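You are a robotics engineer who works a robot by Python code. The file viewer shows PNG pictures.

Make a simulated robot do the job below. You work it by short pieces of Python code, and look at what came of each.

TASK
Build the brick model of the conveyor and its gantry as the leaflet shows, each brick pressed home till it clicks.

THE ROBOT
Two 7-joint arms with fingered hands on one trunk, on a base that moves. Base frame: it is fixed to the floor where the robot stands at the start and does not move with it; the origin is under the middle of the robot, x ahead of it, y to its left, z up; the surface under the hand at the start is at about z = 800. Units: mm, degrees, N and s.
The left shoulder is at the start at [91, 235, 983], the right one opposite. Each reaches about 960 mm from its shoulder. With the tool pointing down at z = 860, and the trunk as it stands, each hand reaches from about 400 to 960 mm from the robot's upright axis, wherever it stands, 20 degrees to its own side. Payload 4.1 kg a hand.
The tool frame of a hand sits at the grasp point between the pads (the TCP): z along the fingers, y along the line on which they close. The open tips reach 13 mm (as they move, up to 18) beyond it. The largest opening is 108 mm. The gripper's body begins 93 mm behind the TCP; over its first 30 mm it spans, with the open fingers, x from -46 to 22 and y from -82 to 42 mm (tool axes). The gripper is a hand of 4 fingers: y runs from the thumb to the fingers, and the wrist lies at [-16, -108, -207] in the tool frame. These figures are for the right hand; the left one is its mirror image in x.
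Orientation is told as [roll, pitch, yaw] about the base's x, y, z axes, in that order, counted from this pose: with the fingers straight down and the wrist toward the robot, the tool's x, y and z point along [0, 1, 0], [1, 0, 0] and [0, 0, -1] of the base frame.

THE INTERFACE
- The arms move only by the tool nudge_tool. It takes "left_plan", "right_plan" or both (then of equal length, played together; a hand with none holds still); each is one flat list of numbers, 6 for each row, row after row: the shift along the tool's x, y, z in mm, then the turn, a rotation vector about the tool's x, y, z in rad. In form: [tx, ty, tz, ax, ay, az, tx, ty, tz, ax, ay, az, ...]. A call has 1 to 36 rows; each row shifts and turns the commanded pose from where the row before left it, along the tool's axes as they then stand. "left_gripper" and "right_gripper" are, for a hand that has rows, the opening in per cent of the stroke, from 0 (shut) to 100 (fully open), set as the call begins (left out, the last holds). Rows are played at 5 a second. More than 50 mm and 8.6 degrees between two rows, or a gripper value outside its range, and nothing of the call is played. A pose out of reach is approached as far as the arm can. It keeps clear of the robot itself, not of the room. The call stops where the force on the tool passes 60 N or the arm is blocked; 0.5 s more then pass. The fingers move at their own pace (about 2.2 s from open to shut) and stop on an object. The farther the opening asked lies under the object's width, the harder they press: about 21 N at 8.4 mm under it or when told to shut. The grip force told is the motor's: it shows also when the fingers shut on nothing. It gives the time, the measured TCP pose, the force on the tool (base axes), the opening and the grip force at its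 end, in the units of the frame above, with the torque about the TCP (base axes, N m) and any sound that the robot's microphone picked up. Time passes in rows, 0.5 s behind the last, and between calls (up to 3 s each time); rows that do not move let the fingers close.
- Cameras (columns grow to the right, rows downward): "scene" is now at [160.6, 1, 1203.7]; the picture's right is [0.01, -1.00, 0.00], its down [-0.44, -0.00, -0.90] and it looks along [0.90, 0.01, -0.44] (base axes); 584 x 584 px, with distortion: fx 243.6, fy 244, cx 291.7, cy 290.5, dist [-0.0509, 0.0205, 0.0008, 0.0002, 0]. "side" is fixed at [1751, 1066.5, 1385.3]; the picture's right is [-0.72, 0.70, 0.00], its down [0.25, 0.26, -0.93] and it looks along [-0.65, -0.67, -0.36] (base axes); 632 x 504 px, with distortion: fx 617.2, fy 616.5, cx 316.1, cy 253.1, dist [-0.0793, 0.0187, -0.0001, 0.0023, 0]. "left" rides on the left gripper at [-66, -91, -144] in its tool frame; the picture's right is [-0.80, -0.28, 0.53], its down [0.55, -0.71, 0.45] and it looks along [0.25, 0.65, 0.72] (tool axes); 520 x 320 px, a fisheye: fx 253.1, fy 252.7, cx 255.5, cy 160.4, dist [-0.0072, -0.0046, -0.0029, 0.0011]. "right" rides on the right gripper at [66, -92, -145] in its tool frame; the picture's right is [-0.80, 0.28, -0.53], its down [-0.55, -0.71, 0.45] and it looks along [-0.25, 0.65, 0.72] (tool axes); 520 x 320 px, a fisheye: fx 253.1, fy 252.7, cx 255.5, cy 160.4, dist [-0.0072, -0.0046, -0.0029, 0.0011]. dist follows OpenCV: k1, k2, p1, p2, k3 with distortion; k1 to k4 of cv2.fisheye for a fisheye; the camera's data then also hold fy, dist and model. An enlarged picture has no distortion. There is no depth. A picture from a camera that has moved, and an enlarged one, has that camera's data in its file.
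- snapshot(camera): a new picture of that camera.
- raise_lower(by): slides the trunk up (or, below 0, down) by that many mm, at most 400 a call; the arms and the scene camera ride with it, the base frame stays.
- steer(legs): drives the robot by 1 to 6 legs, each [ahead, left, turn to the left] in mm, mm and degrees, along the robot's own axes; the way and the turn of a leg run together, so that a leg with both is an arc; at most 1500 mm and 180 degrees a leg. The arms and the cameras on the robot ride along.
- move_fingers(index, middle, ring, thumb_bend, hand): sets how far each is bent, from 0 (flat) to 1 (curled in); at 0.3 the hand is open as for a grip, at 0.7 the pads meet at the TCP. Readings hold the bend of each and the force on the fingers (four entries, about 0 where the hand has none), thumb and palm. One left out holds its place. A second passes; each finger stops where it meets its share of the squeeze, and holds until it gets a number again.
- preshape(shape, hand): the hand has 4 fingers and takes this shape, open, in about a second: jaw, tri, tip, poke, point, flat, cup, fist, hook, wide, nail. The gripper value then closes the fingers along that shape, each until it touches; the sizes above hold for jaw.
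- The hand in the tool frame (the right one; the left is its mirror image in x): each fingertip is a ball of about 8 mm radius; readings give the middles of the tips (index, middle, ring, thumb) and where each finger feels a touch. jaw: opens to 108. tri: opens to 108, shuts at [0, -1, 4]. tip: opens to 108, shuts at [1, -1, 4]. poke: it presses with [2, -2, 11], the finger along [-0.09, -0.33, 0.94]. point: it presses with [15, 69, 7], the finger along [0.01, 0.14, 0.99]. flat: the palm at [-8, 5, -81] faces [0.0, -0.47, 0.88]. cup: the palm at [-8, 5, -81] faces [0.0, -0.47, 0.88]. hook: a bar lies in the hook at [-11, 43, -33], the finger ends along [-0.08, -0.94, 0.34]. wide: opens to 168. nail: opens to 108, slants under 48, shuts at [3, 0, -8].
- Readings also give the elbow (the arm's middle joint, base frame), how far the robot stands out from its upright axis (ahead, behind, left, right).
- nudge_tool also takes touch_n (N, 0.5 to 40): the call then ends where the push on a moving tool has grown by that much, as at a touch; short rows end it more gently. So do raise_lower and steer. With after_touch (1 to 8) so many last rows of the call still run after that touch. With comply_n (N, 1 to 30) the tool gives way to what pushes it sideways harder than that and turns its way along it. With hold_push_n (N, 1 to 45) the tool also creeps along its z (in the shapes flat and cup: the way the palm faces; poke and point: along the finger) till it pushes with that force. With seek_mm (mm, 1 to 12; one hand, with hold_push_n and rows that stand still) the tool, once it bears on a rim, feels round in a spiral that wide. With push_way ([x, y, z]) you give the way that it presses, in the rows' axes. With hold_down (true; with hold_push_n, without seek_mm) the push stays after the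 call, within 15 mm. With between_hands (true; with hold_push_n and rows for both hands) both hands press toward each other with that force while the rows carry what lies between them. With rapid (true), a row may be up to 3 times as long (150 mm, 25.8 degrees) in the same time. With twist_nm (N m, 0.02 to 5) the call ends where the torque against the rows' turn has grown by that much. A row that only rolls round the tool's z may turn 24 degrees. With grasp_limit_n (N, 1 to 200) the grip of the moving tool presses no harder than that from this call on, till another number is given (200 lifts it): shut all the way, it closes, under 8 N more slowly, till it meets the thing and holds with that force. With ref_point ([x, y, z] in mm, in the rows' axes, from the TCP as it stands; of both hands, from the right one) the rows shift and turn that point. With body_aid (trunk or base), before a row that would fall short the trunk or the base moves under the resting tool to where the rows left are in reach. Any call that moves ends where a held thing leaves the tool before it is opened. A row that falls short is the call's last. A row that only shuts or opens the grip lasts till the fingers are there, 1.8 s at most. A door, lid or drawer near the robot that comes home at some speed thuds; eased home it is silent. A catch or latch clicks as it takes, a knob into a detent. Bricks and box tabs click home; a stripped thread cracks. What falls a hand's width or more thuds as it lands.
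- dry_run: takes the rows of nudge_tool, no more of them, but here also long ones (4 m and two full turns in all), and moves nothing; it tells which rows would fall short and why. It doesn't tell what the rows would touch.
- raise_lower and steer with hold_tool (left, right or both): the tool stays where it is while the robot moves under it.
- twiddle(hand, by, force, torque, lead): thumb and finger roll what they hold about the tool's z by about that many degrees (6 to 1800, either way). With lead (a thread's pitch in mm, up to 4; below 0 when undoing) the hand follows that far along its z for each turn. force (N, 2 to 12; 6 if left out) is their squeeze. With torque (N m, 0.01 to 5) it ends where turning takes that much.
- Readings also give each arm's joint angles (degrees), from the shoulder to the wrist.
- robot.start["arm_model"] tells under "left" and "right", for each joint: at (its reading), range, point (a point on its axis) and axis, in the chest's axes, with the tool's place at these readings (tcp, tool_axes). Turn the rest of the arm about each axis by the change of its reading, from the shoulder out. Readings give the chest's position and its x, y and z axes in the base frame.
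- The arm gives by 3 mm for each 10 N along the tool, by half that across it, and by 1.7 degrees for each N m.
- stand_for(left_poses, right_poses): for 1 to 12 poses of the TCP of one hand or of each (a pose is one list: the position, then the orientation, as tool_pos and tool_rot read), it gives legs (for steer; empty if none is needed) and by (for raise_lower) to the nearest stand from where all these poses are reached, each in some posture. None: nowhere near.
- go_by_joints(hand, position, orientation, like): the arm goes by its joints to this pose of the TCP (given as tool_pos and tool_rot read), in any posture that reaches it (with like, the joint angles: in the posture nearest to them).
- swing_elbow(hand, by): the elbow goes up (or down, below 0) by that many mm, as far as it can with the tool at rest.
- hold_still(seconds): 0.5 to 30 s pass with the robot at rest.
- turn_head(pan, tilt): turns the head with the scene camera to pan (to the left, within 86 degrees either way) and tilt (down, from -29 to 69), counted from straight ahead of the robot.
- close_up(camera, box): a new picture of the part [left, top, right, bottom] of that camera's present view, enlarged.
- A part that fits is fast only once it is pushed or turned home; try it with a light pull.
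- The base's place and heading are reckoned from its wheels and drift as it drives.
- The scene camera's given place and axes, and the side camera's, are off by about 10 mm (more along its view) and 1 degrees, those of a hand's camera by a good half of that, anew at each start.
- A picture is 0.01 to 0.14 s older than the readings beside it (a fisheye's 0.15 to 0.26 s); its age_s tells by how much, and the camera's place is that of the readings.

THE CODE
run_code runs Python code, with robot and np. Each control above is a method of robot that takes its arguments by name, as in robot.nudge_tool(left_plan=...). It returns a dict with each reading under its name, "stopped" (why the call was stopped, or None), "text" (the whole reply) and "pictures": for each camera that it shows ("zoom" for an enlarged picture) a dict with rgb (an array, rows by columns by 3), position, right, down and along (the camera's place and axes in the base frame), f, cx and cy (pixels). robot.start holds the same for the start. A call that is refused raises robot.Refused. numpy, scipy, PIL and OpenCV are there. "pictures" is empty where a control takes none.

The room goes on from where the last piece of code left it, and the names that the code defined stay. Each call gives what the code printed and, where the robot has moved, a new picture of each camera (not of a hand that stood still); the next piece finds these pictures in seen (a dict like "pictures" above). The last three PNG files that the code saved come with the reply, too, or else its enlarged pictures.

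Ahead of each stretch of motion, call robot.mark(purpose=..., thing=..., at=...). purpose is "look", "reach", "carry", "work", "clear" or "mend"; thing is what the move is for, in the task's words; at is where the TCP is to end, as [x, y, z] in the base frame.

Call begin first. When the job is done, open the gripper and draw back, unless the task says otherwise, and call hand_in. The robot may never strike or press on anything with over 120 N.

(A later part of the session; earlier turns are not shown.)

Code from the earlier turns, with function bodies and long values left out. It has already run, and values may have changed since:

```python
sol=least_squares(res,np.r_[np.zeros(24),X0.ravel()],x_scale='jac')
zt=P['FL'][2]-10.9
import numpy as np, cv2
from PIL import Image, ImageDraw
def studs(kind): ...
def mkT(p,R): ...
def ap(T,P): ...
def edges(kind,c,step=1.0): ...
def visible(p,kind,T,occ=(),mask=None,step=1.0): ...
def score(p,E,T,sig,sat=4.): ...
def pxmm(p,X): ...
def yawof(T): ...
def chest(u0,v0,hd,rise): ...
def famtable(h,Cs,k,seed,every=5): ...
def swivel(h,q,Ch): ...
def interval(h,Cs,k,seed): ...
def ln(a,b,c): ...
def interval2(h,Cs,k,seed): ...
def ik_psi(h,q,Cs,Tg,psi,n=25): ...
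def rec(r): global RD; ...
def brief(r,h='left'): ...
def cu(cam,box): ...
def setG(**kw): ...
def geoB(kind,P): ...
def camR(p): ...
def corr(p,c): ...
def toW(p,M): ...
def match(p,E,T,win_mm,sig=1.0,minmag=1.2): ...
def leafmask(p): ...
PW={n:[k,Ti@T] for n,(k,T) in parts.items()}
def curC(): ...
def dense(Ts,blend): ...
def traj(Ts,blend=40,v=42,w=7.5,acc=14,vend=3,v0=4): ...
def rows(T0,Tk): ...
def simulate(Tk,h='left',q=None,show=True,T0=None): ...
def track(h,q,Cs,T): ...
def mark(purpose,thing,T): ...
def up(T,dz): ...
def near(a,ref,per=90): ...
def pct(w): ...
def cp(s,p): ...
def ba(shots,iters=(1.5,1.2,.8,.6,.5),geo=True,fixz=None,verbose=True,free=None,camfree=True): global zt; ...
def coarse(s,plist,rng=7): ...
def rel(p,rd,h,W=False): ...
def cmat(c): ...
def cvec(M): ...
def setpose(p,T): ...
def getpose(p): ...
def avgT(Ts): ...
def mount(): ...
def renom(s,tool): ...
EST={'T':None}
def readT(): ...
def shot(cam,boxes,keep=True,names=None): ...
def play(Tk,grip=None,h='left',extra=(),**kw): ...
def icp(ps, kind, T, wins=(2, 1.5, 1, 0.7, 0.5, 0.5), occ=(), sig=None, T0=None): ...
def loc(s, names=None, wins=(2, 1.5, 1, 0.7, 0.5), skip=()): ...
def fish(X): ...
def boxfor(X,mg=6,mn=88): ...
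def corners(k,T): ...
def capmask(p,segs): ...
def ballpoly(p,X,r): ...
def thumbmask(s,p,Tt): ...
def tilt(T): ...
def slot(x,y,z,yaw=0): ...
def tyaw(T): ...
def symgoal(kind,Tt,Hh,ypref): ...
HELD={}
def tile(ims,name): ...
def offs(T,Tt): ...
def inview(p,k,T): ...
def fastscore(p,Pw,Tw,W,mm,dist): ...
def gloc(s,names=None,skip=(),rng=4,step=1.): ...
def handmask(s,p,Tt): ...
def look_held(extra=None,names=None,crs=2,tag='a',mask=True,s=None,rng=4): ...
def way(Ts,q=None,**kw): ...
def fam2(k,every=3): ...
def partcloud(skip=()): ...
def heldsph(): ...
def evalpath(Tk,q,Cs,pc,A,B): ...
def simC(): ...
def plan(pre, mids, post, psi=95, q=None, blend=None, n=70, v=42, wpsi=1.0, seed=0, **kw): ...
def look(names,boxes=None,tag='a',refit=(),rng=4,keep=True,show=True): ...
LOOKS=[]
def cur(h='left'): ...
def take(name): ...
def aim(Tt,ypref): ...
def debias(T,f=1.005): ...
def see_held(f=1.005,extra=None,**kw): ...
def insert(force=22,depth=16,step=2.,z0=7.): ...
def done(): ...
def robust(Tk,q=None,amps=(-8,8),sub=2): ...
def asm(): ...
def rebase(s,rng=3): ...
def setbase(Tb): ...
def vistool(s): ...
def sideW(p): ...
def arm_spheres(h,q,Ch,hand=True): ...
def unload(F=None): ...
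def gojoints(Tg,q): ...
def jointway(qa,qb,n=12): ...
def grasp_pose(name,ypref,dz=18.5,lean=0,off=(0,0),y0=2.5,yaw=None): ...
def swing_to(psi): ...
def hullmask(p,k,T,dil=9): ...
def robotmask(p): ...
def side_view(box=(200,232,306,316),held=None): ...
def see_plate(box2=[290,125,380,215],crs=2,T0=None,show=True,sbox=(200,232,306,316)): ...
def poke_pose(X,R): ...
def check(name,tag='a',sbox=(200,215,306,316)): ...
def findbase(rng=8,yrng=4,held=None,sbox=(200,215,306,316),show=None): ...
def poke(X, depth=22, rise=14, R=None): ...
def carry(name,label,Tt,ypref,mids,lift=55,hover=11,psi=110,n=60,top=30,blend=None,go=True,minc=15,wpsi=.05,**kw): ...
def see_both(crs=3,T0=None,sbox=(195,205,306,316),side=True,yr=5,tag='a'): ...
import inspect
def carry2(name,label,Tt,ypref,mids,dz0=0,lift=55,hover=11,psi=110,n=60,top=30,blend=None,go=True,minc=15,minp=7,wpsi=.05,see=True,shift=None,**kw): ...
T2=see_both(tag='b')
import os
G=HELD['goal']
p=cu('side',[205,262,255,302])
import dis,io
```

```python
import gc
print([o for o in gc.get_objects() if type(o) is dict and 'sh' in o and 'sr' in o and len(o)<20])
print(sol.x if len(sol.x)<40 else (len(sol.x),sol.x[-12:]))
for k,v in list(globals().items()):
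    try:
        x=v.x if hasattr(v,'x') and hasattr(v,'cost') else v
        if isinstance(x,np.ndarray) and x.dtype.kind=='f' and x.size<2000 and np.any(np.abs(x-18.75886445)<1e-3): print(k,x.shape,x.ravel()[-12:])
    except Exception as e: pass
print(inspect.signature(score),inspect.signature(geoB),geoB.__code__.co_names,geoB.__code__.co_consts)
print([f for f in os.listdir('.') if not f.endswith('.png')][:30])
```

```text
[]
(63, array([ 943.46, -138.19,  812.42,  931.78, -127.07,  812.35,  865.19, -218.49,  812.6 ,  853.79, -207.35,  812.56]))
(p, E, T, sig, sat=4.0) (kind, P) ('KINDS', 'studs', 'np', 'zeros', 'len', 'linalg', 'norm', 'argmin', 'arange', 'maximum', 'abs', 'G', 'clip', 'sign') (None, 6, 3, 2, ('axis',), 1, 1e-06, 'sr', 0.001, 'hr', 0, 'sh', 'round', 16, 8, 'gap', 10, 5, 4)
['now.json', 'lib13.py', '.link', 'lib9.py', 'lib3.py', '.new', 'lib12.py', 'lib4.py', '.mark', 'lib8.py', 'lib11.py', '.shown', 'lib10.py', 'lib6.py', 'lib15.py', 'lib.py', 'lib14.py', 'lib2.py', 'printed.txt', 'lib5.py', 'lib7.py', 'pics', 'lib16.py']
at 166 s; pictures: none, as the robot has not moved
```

```python
G=dict(sr=4.7,hr=3.0,sh=4.4,gap=0.1,hb=18.75886445203154,hp=5.952823434563783)
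src=open('lib.py').read();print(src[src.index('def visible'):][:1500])
items=[]
for s in LOOKS[-8:]:
    for q in s['pics']:
        p=cp(s,q)
        for n,(k,T) in s['PW'].items():
            if inview(p,k,T) and p['f']/np.linalg.norm(T[:3,3]-p['position'])>3 and k in('b22','b24','r22','p24','base'):
                items.append((p,k,T,[v for o,v in s['PW'].items() if o!=n and np.linalg.norm(v[1][:3,3]-T[:3,3])<100],n))
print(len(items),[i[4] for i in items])
```

```text
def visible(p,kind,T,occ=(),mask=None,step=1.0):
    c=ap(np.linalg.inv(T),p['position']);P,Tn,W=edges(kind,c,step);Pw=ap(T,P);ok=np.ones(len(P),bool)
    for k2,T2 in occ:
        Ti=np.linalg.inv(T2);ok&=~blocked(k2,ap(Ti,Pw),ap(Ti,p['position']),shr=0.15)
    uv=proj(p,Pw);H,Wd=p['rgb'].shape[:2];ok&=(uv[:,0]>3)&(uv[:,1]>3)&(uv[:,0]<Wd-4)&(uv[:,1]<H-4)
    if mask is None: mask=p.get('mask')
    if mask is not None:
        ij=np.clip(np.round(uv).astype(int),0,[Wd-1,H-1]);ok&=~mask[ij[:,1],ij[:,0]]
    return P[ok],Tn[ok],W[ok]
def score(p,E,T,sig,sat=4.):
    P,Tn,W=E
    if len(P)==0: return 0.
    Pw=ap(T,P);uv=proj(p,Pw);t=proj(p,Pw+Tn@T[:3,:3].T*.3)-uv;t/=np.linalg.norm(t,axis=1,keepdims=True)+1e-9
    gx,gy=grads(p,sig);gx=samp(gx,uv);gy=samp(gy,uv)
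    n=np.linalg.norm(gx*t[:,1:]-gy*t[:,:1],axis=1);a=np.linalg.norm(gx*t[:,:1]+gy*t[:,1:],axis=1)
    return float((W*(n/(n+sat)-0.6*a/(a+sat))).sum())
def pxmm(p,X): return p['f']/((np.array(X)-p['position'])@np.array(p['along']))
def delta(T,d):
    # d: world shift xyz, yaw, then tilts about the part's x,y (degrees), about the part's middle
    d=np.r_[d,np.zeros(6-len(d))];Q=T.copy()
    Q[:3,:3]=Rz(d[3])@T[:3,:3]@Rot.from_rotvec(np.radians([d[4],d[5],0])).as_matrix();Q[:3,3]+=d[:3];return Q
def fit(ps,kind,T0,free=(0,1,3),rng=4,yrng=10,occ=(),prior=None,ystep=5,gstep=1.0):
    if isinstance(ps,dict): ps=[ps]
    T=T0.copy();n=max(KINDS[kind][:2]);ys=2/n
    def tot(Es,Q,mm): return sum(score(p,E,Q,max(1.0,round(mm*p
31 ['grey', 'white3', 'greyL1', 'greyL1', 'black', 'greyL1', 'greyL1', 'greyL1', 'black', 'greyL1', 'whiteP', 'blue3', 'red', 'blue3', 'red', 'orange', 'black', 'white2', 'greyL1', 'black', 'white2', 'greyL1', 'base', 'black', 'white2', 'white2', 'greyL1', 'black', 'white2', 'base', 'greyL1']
at 166 s; pictures: none, as the robot has not moved
```

```python
use=[i for i in items if i[4] in('greyL1','blue3','white2','red','orange')][-12:]
def gs():
    t=0;w=0
    for p,k,T,occ,n in use:
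        E=visible(p,k,T,occ,step=.7)
        if len(E[0])<50: continue
        t+=score(p,E,T,max(1.,round(.22*pxmm(p,T[:3,3])*2)/2),sat=8.);w+=E[2].sum()
    return t/w
for it in range(2):
    for key,vals in [('sr',np.arange(4.3,5.11,.1)),('hr',np.arange(2.5,3.51,.1)),('sh',np.arange(3.8,5.01,.1)),('gap',np.arange(0,.61,.1))]:
        ss=[]
        for v in vals: G[key]=v;ss.append(gs())
        i=int(np.argmax(ss));b=vals[i]
        if 0<i<len(vals)-1: b+=.05*(ss[i-1]-ss[i+1])/(ss[i-1]-2*ss[i]+ss[i+1])
        G[key]=float(b);print(key,round(b,2),np.round(ss,3))
print(G)
```

```text
sr 4.7 [0.26 0.27 0.28 0.29 0.3  0.29 0.28 0.27 0.25]
hr 2.9 [0.27 0.28 0.29 0.3  0.3  0.3  0.29 0.28 0.27 0.26 0.25]
sh 4.27 [0.27 0.28 0.29 0.3  0.3  0.3  0.3  0.29 0.28 0.27 0.25 0.24 0.23]
gap 0.29 [0.29 0.3  0.31 0.31 0.31 0.3  0.29]
sr 4.73 [0.27 0.28 0.29 0.3  0.31 0.31 0.3  0.28 0.26]
hr 2.9 [0.28 0.29 0.3  0.31 0.31 0.31 0.3  0.29 0.28 0.26 0.26]
sh 4.26 [0.28 0.29 0.3  0.31 0.31 0.31 0.31 0.3  0.29 0.28 0.26 0.25 0.24]
gap 0.29 [0.29 0.3  0.31 0.31 0.31 0.3  0.29]
{'sr': 4.731723290647792, 'hr': 2.899358168702255, 'sh': 4.263550689685769, 'gap': 0.2899201483714398, 'hb': 18.75886445203154, 'hp': 5.952823434563783}
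at 166 s; pictures: none, as the robot has not moved
```

```python
c=cur();d=RD['left_wrist_force'][2]*.39
EST['T']=up(c,-d);c2=up(c,1.2);c3=c2.copy();c3[0,3]+=.9
mark('work','dark grey 2x4 brick',c3)
r=play([up(c,-d*.35),c2,c3,c3])
T2=see_both();print(T2[:3,3]-HELD['goal'][:3,3],HELD['both'][:3,3]-HELD['goal'][:3,3])
```

```text
t 167.6 stop None | tcp [839.26 562.78 825.4 ] rot [ -0.2  -0.1 -89.4] F [-0.6, -1.1, 2.0] w 54.8 gf 20.9 | q [  59.    39.8 -102.3   65.   -34.3   25.6   91.6] psi 105 chest z 1369.6
 loc 0.49 [0.66, 0.8, 0.94, 0.85, 0.8, 0.75, 0.52, 0.72, 0.75, 0.84] vis-est [-0.79  0.59 -0.01] vis-read [ 1.83  1.26 -2.94]
 hand 0.52 [(0.34, 0.92)] ('offset', array([-0.31, -0.86,  3.55]), 'rot', array([ 0.31,  0.09, -0.38]))
 side (np.float64(0.46), [('base', 0.47, 0.79), ('blue2', 0.58, 0.81), ('blackP', 0.42, 0.75), ('whiteP', 0.41, 0.81), ('orange', 0.51, 0.63)])
 both [(0.34, 0.92), (0.51, 0.73)] ('offset', array([-0.59, -1.08,  4.03]), 'rot', array([ 0.31,  0.1 , -0.37]))
 in tool [-0.3  -0.17 11.42]
[-0.86  0.31  3.55] [-1.08  0.6   4.03]
at 168 s; pictures: scene, side
```

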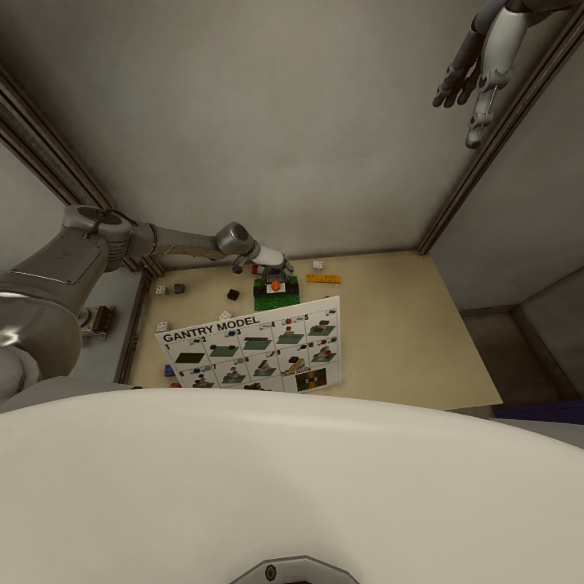

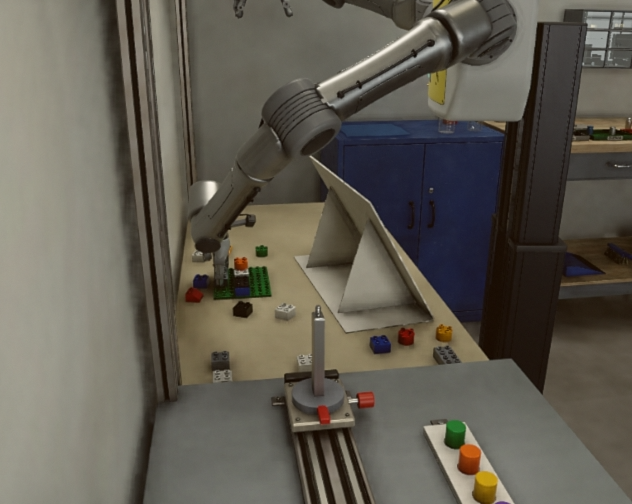

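```python
c=cur();G0=HELD['goal'].copy()
Tu=up(c,34);Tu[0,3]+=1.5
mark('work','dark grey 2x4 brick',Tu)
r=play([c,up(c,2),up(c,12),up(c,26),Tu],grip=pct(74));done()
r=rec(robot.preshape(shape='poke',hand='left'));brief(r);print(r['left_fingertips'])
findbase();check('greyL1',tag='c')
```

```text
t 170.0 stop None | tcp [840.8  562.16 856.1 ] rot [ -0.2   0.  -89.4] F [0.6, 0.3, 0.6] w 73.9 gf 0.0 | q [  62.8   42.5 -104.    69.9  -35.2   25.    95.5] psi 108 chest z 1369.7
t 171.6 stop None | tcp [840.85 562.44 855.8 ] rot [ -0.4  -0.1 -89.3] F [-0.1, 0.0, 0.9] w 0.2 gf 0.1 | q [  62.8   42.5 -104.    69.8  -35.2   25.1   95.4] psi 108 chest z 1369.7
[[-1.9, 4.8, 4.9], [10.0, -3.1, -44.9], [27.0, -8.1, -53.6], [-7.1, -0.5, -41.9]]
 base shift [-0.58  0.24 -0.15] score 0.46
 side (np.float64(0.45), [('base', 0.45, 0.82), ('blue2', 0.58, 0.84), ('blackP', 0.48, 0.77), ('whiteP', 0.44, 0.84), ('orange', 0.51, 0.67)])
greyL1 0.48 [(0.43, 0.76), (0.86, 0.85), (0.72, 0.24)] ('offset', array([-0.2 , -0.48,  2.48]), 'rot', array([ 0.29,  0.42, -0.37]))
at 172 s; pictures: scene, left, side, c.png
```

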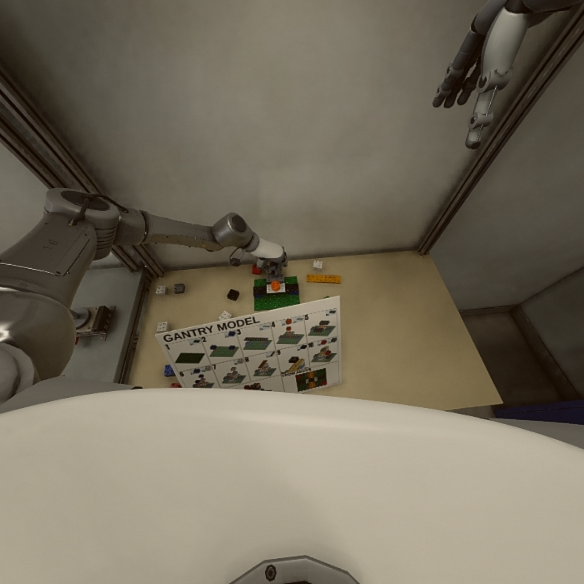

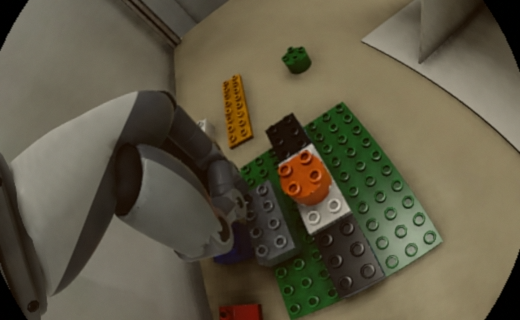

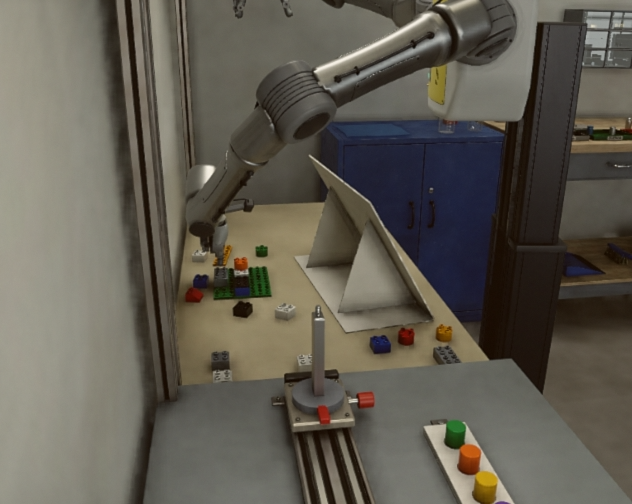

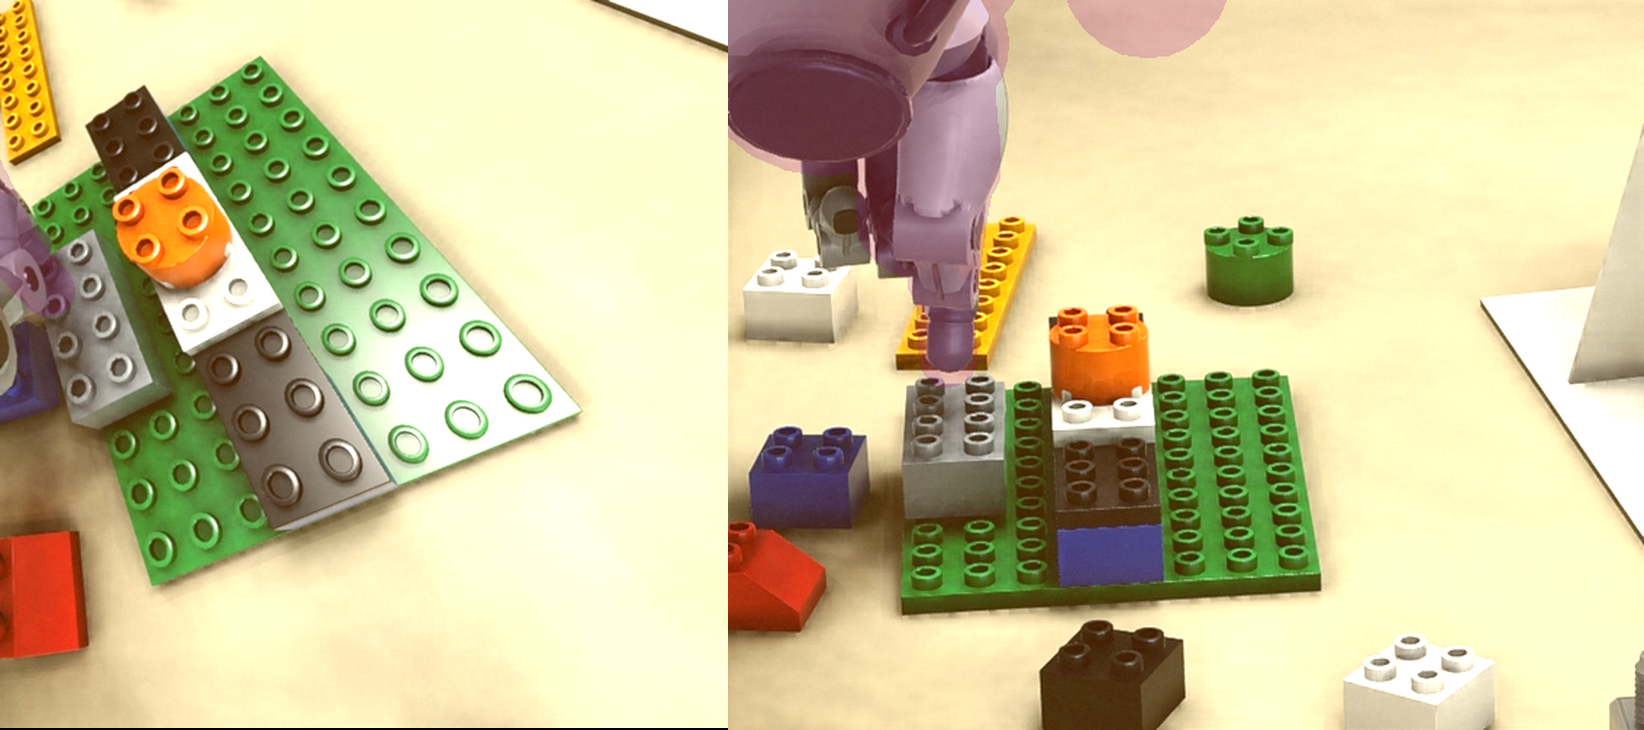

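```python
X=ap(PW['greyL1'][1],[0,0,18.76+3.6]);mark('work','dark grey 2x4 brick',mkT(X+[0,0,8],np.eye(3)))
r=poke(X,depth=22,rise=20);print(r['left_fingertips'])
findbase();check('greyL1',tag='c')
```

```text
sim n 9 err 0.0 worst {'leaf': (147, 5), 'nb': (151, 8), 'wall': (53, 8)} q [  64.   43. -104.   70.  -35.   25.   96.] psi [107, 107, 107, 107, 106, 106, 107, 108, 108, 108] maxdq 2.0
t 175.3 stop None | tcp [839.29 561.34 863.  ] rot [ -0.4  -0.1 -89.3] F [0.2, -0.6, 0.2] w 0.2 gf 0.1 | q [  63.7   43.1 -104.5   71.1  -35.3   24.8   96.3] psi 108 chest z 1370.5
[[-1.7, 1.5, 4.7], [9.6, -4.0, -50.7], [26.6, -7.7, -59.5], [-5.8, -3.1, -45.0]]
 base shift [0.07 0.05 0.  ] score 0.47
 side (np.float64(0.46), [('base', 0.46, 0.82), ('blue2', 0.64, 0.84), ('blackP', 0.49, 0.79), ('whiteP', 0.47, 0.86), ('orange', 0.52, 0.67), ('greyL1', 0.64, 0.36)])
greyL1 0.49 [(0.31, 0.81), (0.5, 0.92), (0.49, 0.76)] ('offset', array([-0.06, -0.05,  3.7 ]), 'rot', array([ 2.11, -0.08, -0.05]))
at 175 s; pictures: scene, left, side, c.png
```

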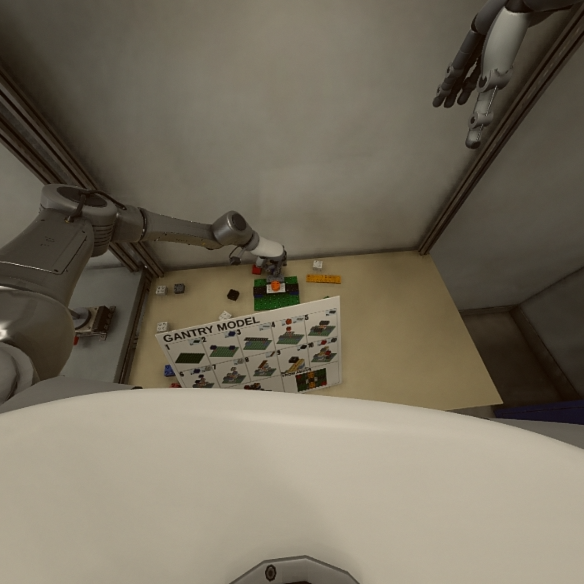

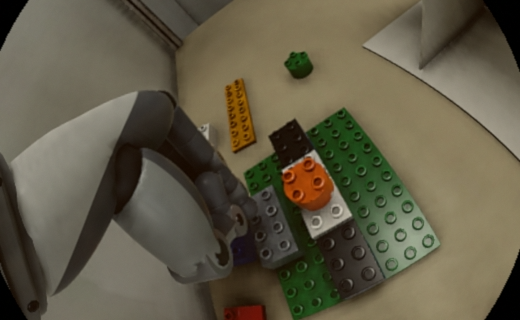

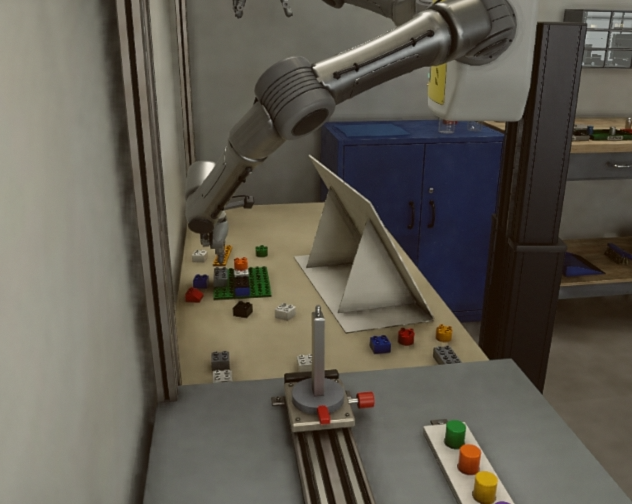

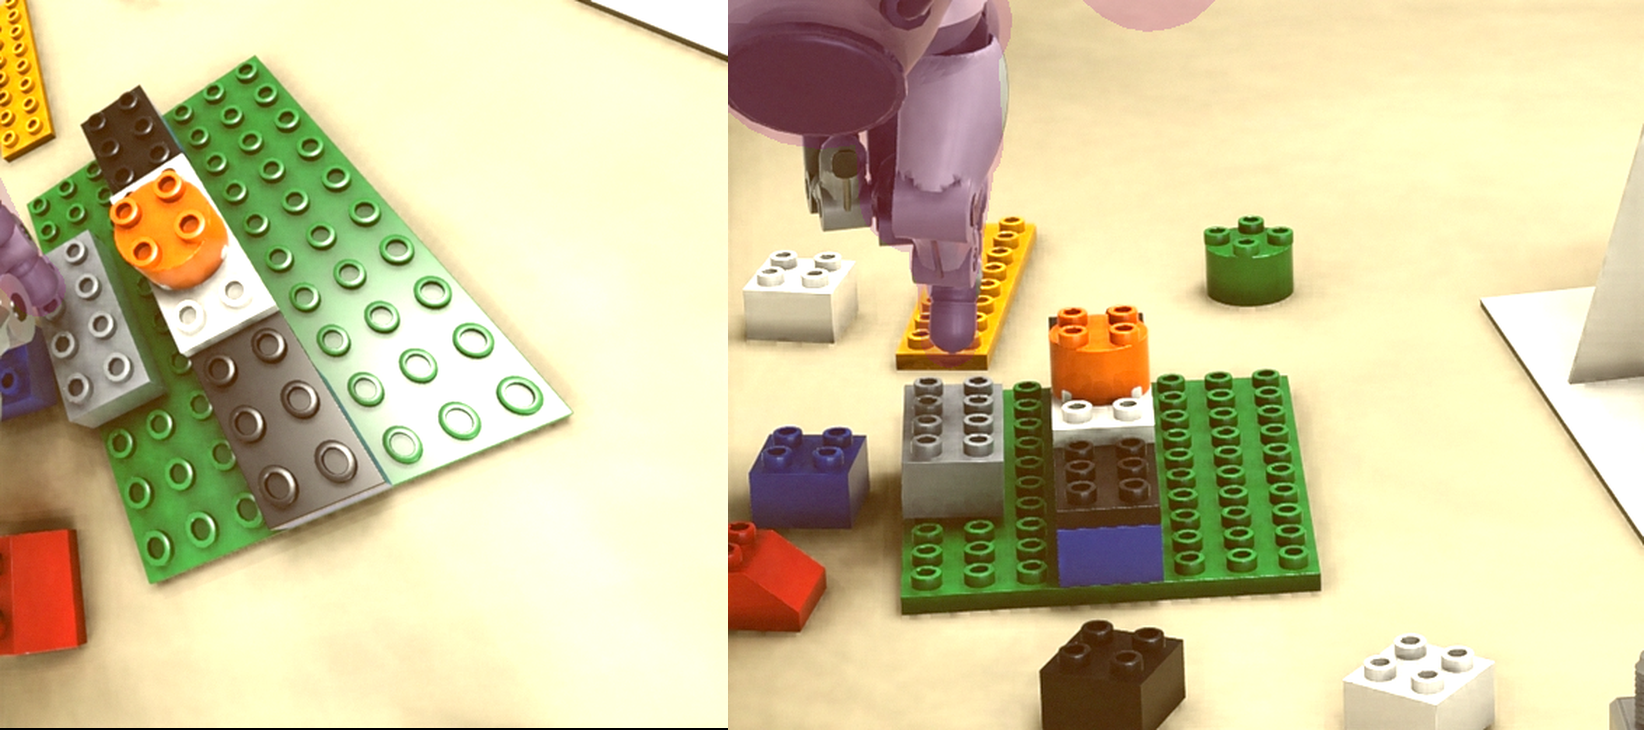

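```python
p=cu('side',[208,262,248,294]);a=np.clip((p['rgb']/255.)**.55*255,0,255).astype(np.uint8)
q=cu('left',[235,175,315,285]);b=np.clip((q['rgb']/255.)**.5*255,0,255).astype(np.uint8)
Image.fromarray(a).resize((1264,1008),Image.BICUBIC).save('c.png');Image.fromarray(b).resize((b.shape[1]*2,b.shape[0]*2),Image.BICUBIC).save('d.png')
```

```text
at 175 s; pictures: c.png, d.png
```

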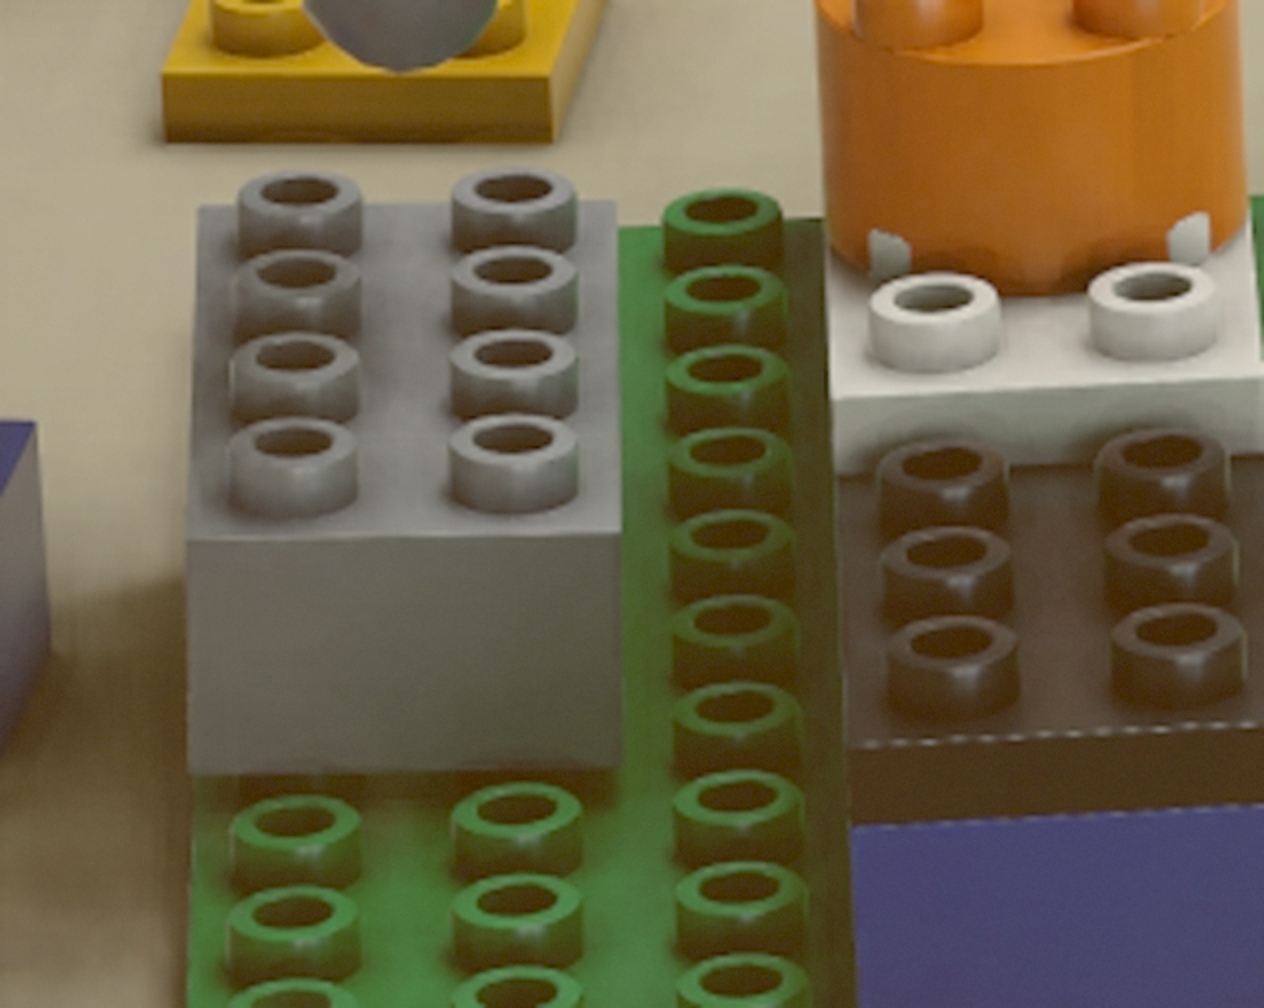

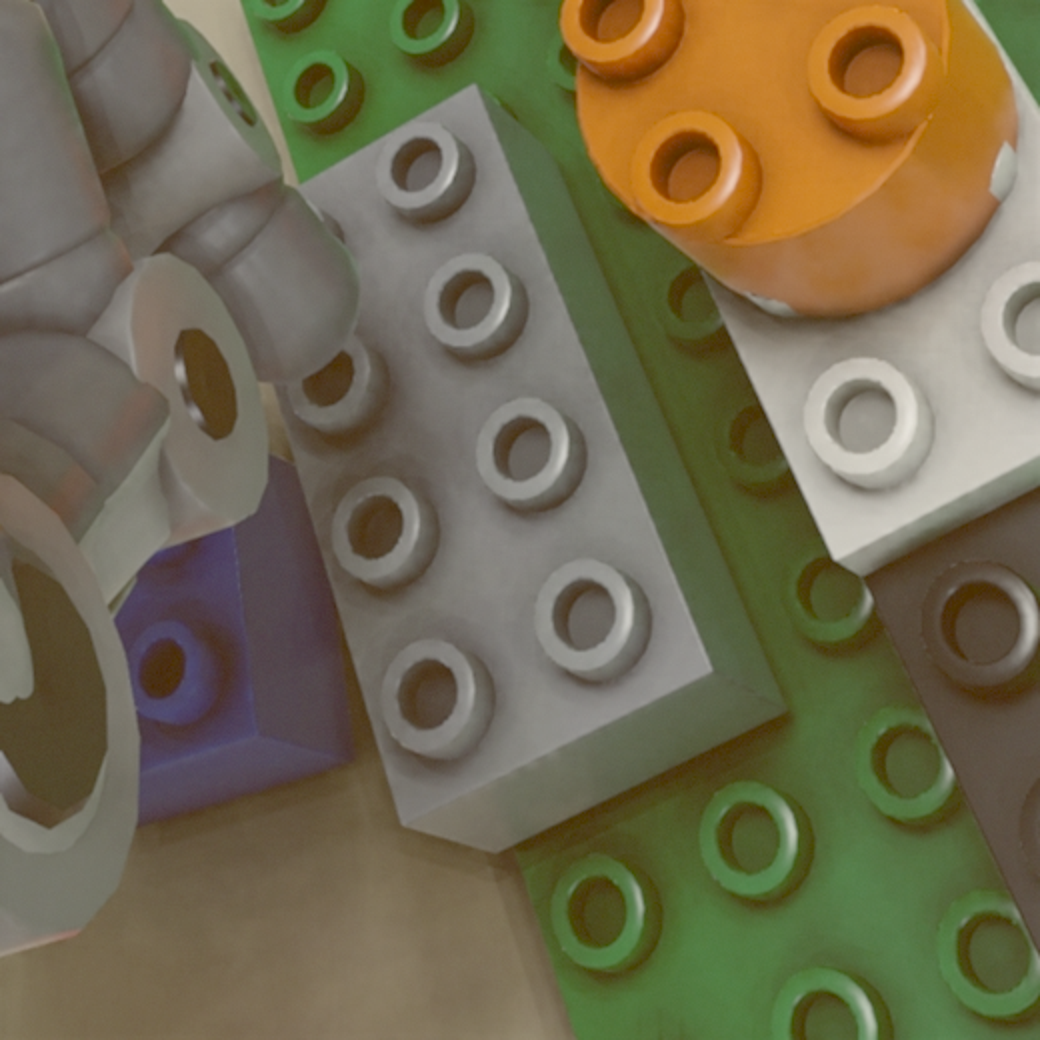

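```python
def poke_down(X,depth=22,R=None):
    c=cur();R=c[:3,:3] if R is None else R;Tq=mkT(np.array(X)+[0,0,8.9]-R@np.array([-2,-2.5,3.]),R)
    Tk=traj([c,up(Tq,5)],v=14,acc=6,vend=3)+[up(Tq,-z) for z in list(np.arange(-1.5,depth-1,4))+[depth,depth]]
    r=play(Tk);print(r['left_fingertips'][0],r.get('left_touch'),r['left_finger forces'],r['left_ft_torque']);PK.update(Tq=Tq,d=depth);return r
PK={}
def poke_to(depth,dxy=(0,0)):
    Tq=PK['Tq'];d0=PK['d'];EST['T']=up(Tq,-d0);Tq=Tq.copy();Tq[:2,3]+=dxy;n=int(np.ceil(abs(depth-d0)/(3 if depth>d0 else 9)))
    r=play([up(Tq,-z) for z in np.linspace(d0,depth,n+1)[1:]]+[up(Tq,-depth)]);PK.update(Tq=Tq,d=depth);print(r['left_fingertips'][0],r.get('left_touch'),r['left_finger forces'],r['left_ft_torque']);return r
X=ap(PW['greyL1'][1],[0,0.3,18.76+3.6]);mark('work','dark grey 2x4 brick',mkT(X+[0,0,8],np.eye(3)))
r=poke_down(X,depth=24)
p=cu('side',[208,258,248,290]);a=np.clip((p['rgb']/255.)**.55*255,0,255).astype(np.uint8);Image.fromarray(a).resize((1264,1008),Image.BICUBIC).save('c.png')
```

```text
t 178.2 stop None | tcp [842.72 554.58 838.1 ] rot [  0.   -0.3 -89.1] F [-3.2, 0.0, 42.2] w 0.2 gf 0.1 | q [  60.4   39.4 -102.6   64.8  -33.7   26.1   92.4] psi 105 chest z 1370.2
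   !! off by [-0.7  -7.   20.36]
   > heard: click
[-2.9, -4.2, 1.1] [[1.3, -2.6, 8.7], None, None, None] [42.4, 0.0, 0.0, 0.1, 0.0, 0.0] [0.06, -0.09, -0.03]
at 178 s; pictures: scene, right, left, side, c.png
```

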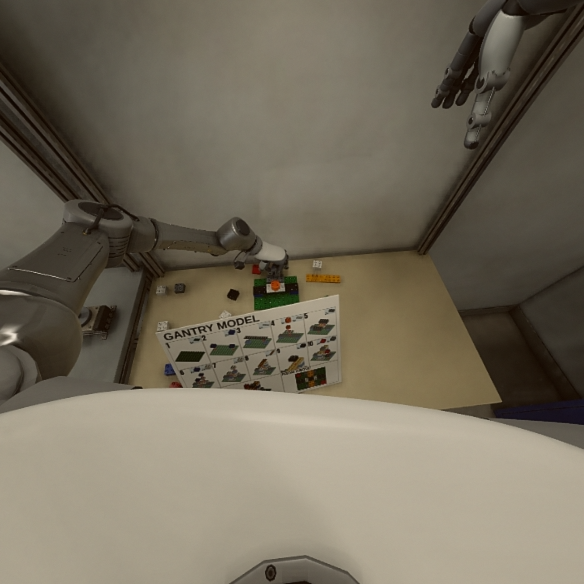

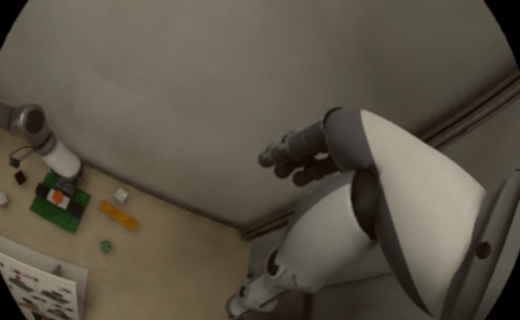

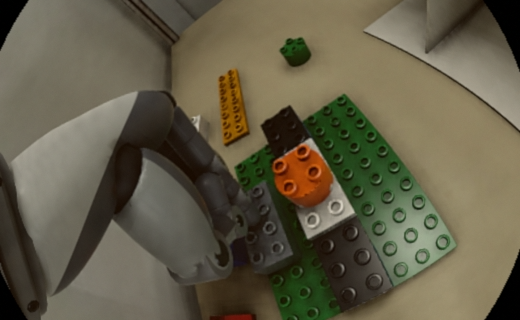

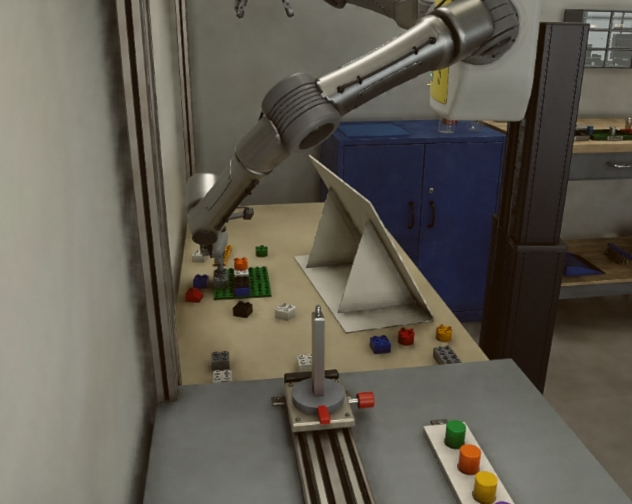

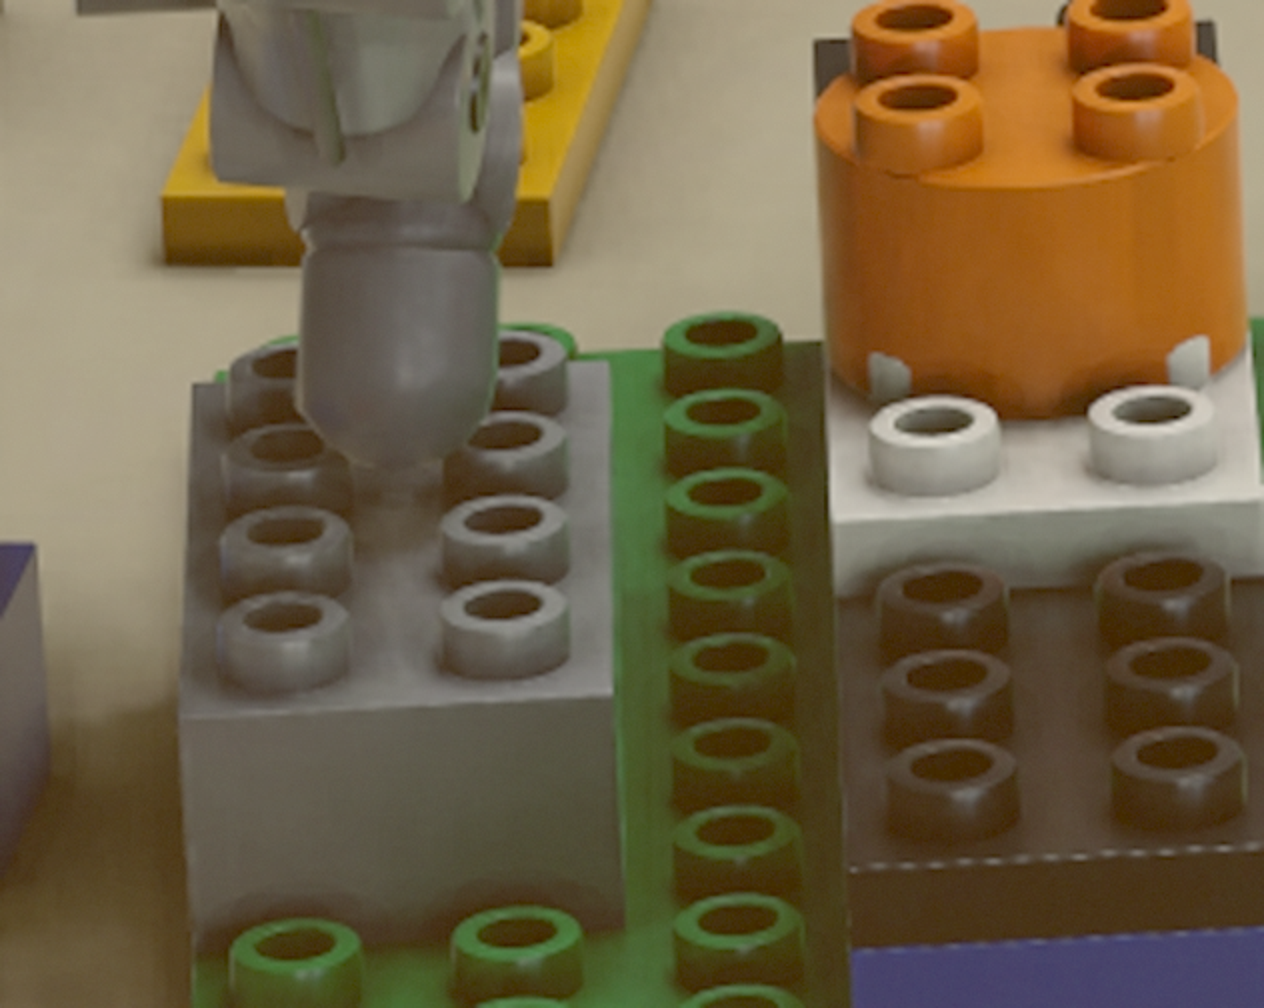

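```python
Tq=PK['Tq'];EST['T']=up(Tq,-PK['d']);mark('clear','dark grey 2x4 brick',up(Tq,26))
r=play([up(Tq,z) for z in(-17,-9,0,12,22,26)])
r=rec(robot.preshape(shape='tri',hand='left'));brief(r)
findbase();check('greyL1',tag='c')
Tg=grasp_pose('greyL2',-88,dz=18);c=cur()
for mids in ([[800,720,zt+100,-90,0,0],[600,900,zt+100,-88,0,0]],):
    Tk,q1,cl=plan([c,up(c,20)],mids,[up(Tg,70),Tg],psi=110,n=60,wpsi=.05,wj=0,blend=[15,80,80,30]);m=robust(Tk)
Q,w=simulate(Tk);print(np.array(Q).round())
print([ (j['range']) for j in robot.start['arm_model']['left']['joints']] if 'joints' in robot.start['arm_model']['left'] else robot.start['arm_model']['left'].keys())
```

```text
t 179.8 stop None | tcp [841.18 559.36 870.3 ] rot [ -0.2  -0.1 -89.2] F [0.2, -0.8, -0.3] w 0.2 gf 0.0 | q [  64.5   43.3 -104.9   71.7  -35.3   24.7   96.9] psi 109 chest z 1369.0
t 180.7 stop None | tcp [840.85 559.13 870.1 ] rot [ -0.3  -0.1 -89.3] F [0.0, -0.7, -0.7] w 103.5 gf 0.2 | q [  64.5   43.2 -104.9   71.6  -35.2   24.7   96.9] psi 109 chest z 1369.1
 base shift [ 1.92 -8.54 -1.25] score 0.47
 side (np.float64(0.49), [('base', 0.46, 0.82), ('blue2', 0.61, 0.85), ('blue4', 0.64, 0.87), ('blackP', 0.5, 0.81), ('whiteP', 0.52, 0.85), ('orange', 0.54, 0.69), ('greyL1', 0.46, 0.79)])
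greyL1 0.49 [(0.28, 0.83), (0.36, 0.92), (0.47, 0.8)] ('offset', array([-0.09,  0.02,  0.09]), 'rot', array([ 0.24, -0.11, -0.07]))
 grasp greyL2 yaw -87.8 width across 64 [438.25 968.58 819.09]
plan n 19 x [-0.4 -0.8  0.   0.6  0.3 -0.2 -0.9 -0.6  0.   0.2  0.3 -0.7] clear {'leaf': 45, 'nb': 17, 'wall': 51, 'parts': 20} err 0.0 psi 150 J6max 25 dq 12 q [-27.  87. -55. 106. -16.  21.  23.]
 robust (leaf,nb,wall,psi,J6) [(44, 17, 56, 151, 20), (44, 17, 47, 149, 22)]
sim n 19 err 0.0 worst {'leaf': (45, 11), 'nb': (17, 18), 'wall': (51, 0)} q [-27.  87. -55. 106. -16.  21.  23.] psi [109, 114, 117, 123, 138, 153, 150, 150] maxdq 12.0
[[  66.   44. -105.   73.  -35.   25.   98.]
 [  66.   48. -106.   78.  -36.   23.  100.]
 [  65.   54. -106.   84.  -38.   19.  100.]
 [  62.   60. -105.   89.  -39.   16.   99.]
 [  59.   66. -104.   95.  -40.   12.   98.]
 [  54.   71. -101.   99.  -40.   12.   94.]
 [  47.   76.  -96.  103.  -40.   13.   89.]
 [  38.   80.  -90.  106.  -39.   14.   82.]
 [  28.   84.  -83.  109.  -36.   15.   75.]
 [  17.   87.  -75.  111.  -31.   16.   65.]
 [   5.   90.  -67.  113.  -25.   18.   55.]
 [  -6.   92.  -60.  114.  -20.   19.   45.]
 [ -16.   94.  -55.  116.  -17.   20.   38.]
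 [ -26.   96.  -50.  117.  -13.   20.   30.]
 [ -36.   97.  -45.  117.   -9.   20.   22.]
 [ -37.   95.  -46.  114.  -10.   20.   19.]
 [ -31.   91.  -51.  110.  -14.   21.   22.]
 [ -28.   88.  -54.  107.  -15.   21.   22.]
 [ -27.   87.  -55.  106.  -16.   21.   23.]]
dict_keys(['at', 'range', 'point', 'axis', 'slides', 'tcp', 'tool_axes'])
at 181 s; pictures: scene, right, left, side, c.png
```

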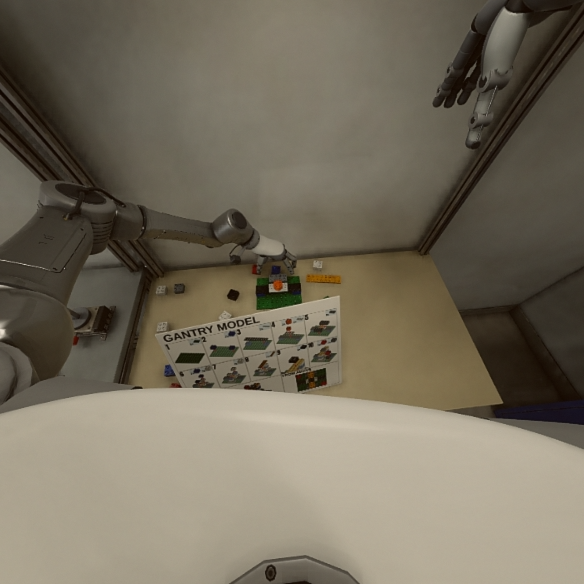

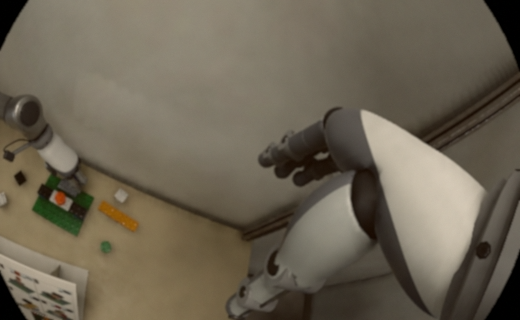

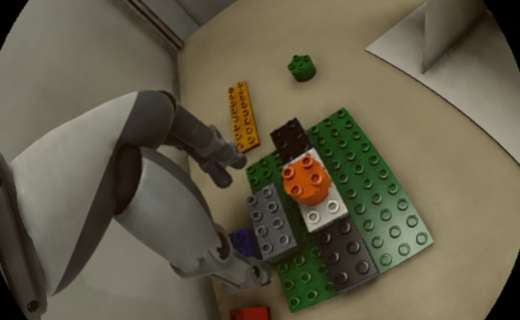

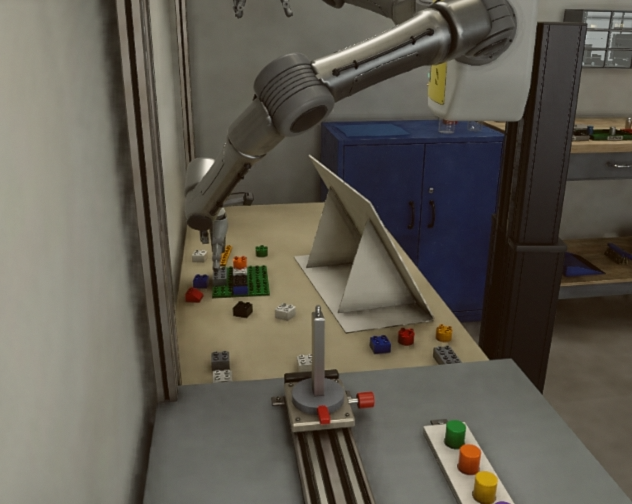

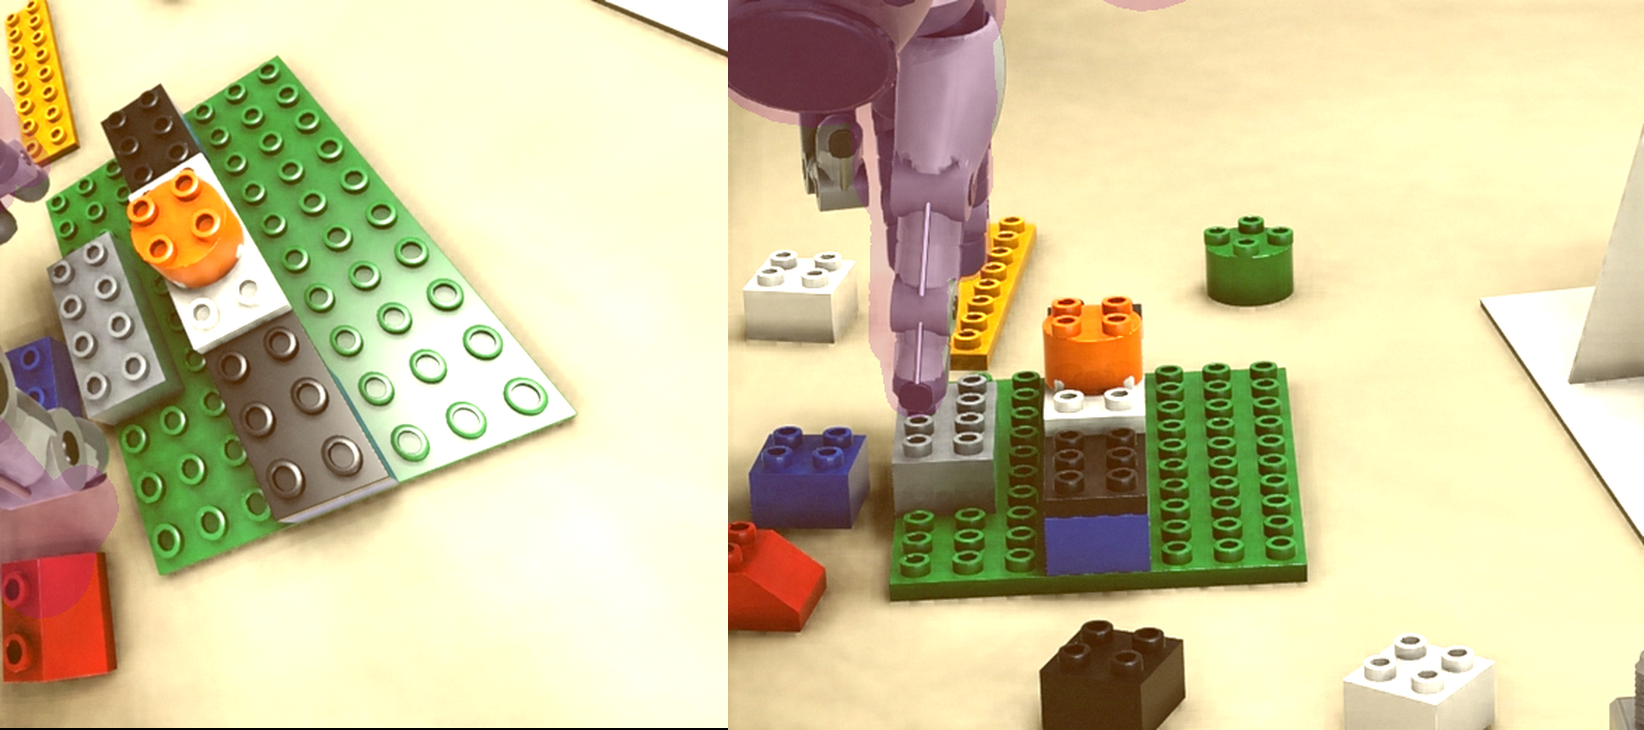

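```python
print(robot.start['arm_model']['left']['range'],[s['PW']['base'][1][:2,3].round(1) for s in LOOKS[:2]],PW['base'][1][:2,3])
Tg=grasp_pose('greyL2',-88,dz=17.5,y0=1.5);c=cur()
Tk,q1,cl=plan([c,up(c,20)],[[790,700,zt+100,-85,0,0],[590,890,zt+100,-86,0,0]],[up(Tg,65),up(Tg,26)],psi=110,n=40,wpsi=.05,wj=0,blend=[15,80,80,30]);m=robust(Tk)
d=robot.dry_run(left_plan=rows(c,Tk+[Tg]));print(d['text'][:400])
if m>14 and cl['parts']>7 and 'short' not in d['text'][:200].replace('no row would fall short','').replace('No row would fall short',''):
    mark('reach','dark grey 2x4 brick',Tg)
    r=play(Tk+[Tk[-1]],grip=pct(78))
    look(None,boxes=[boxfor(corners(*PW['greyL2'])),boxfor(corners(*PW['yellow'])),boxfor(corners(*PW['red']))],refit=['greyL2']);print(cur()[:3,3]-Tg[:3,3])
```

```text
[[-66.0, 170.0], [-23.0, 147.0], [-147.0, 147.0], [2.0, 144.0], [-164.0, 164.0], [-115.0, 115.0], [-172.0, 172.0]] [array([779.1, 557.6]), array([779.6, 555.5])] [795.   555.72]
 grasp greyL2 yaw -87.8 width across 64 [438.22 969.58 818.59]
plan n 19 x [-0.2 -0.2 -0.2  0.  -0.1  0.1 -0.1  0.1  0.   0.2  0.3  0. ] clear {'leaf': 50, 'nb': 24, 'wall': 51, 'parts': 19} err 0.0 psi 153 J6max 25 dq 14 q [-29.  92. -55. 111.  -9.  20.  17.]
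 robust (leaf,nb,wall,psi,J6) [(48, 24, 56, 154, 19), (48, 24, 47, 152, 20)]
every row is in reach
left fingertips at the last pose, as now bent (base frame): [[876.0, 495.0, 813.0], [891.0, 485.0, 813.0], [941.0, 531.0, 878.0], [951.0, 584.0, 815.0]]
t 185.5 stop None | tcp [436.56 968.31 843.9 ] rot [  0.2   0.1 -87.8] F [0.0, -0.7, -0.6] w 76.6 gf 0.0 | q [-28.2  91.2 -55.2 110.6  -9.3  19.5  17.3] psi 152 chest z 1369.8
  refit greyL2 [ 0.   -0.01] -0.05 [(0.41, 0.82), (0.53, 0.91)]
 loc (np.float64(0.48), [('greyL2', 0.43, 0.83), ('yellow', 0.64, 0.88), ('red', 0.45, 0.82), ('greyL2', 0.57, 0.91)]) vis-est [ 0.49  1.78 -1.86] vis-read [ 2.15  3.05 -1.17]
[ 0.49  1.78 24.14]
at 186 s; pictures: scene, left, side, a.png
```

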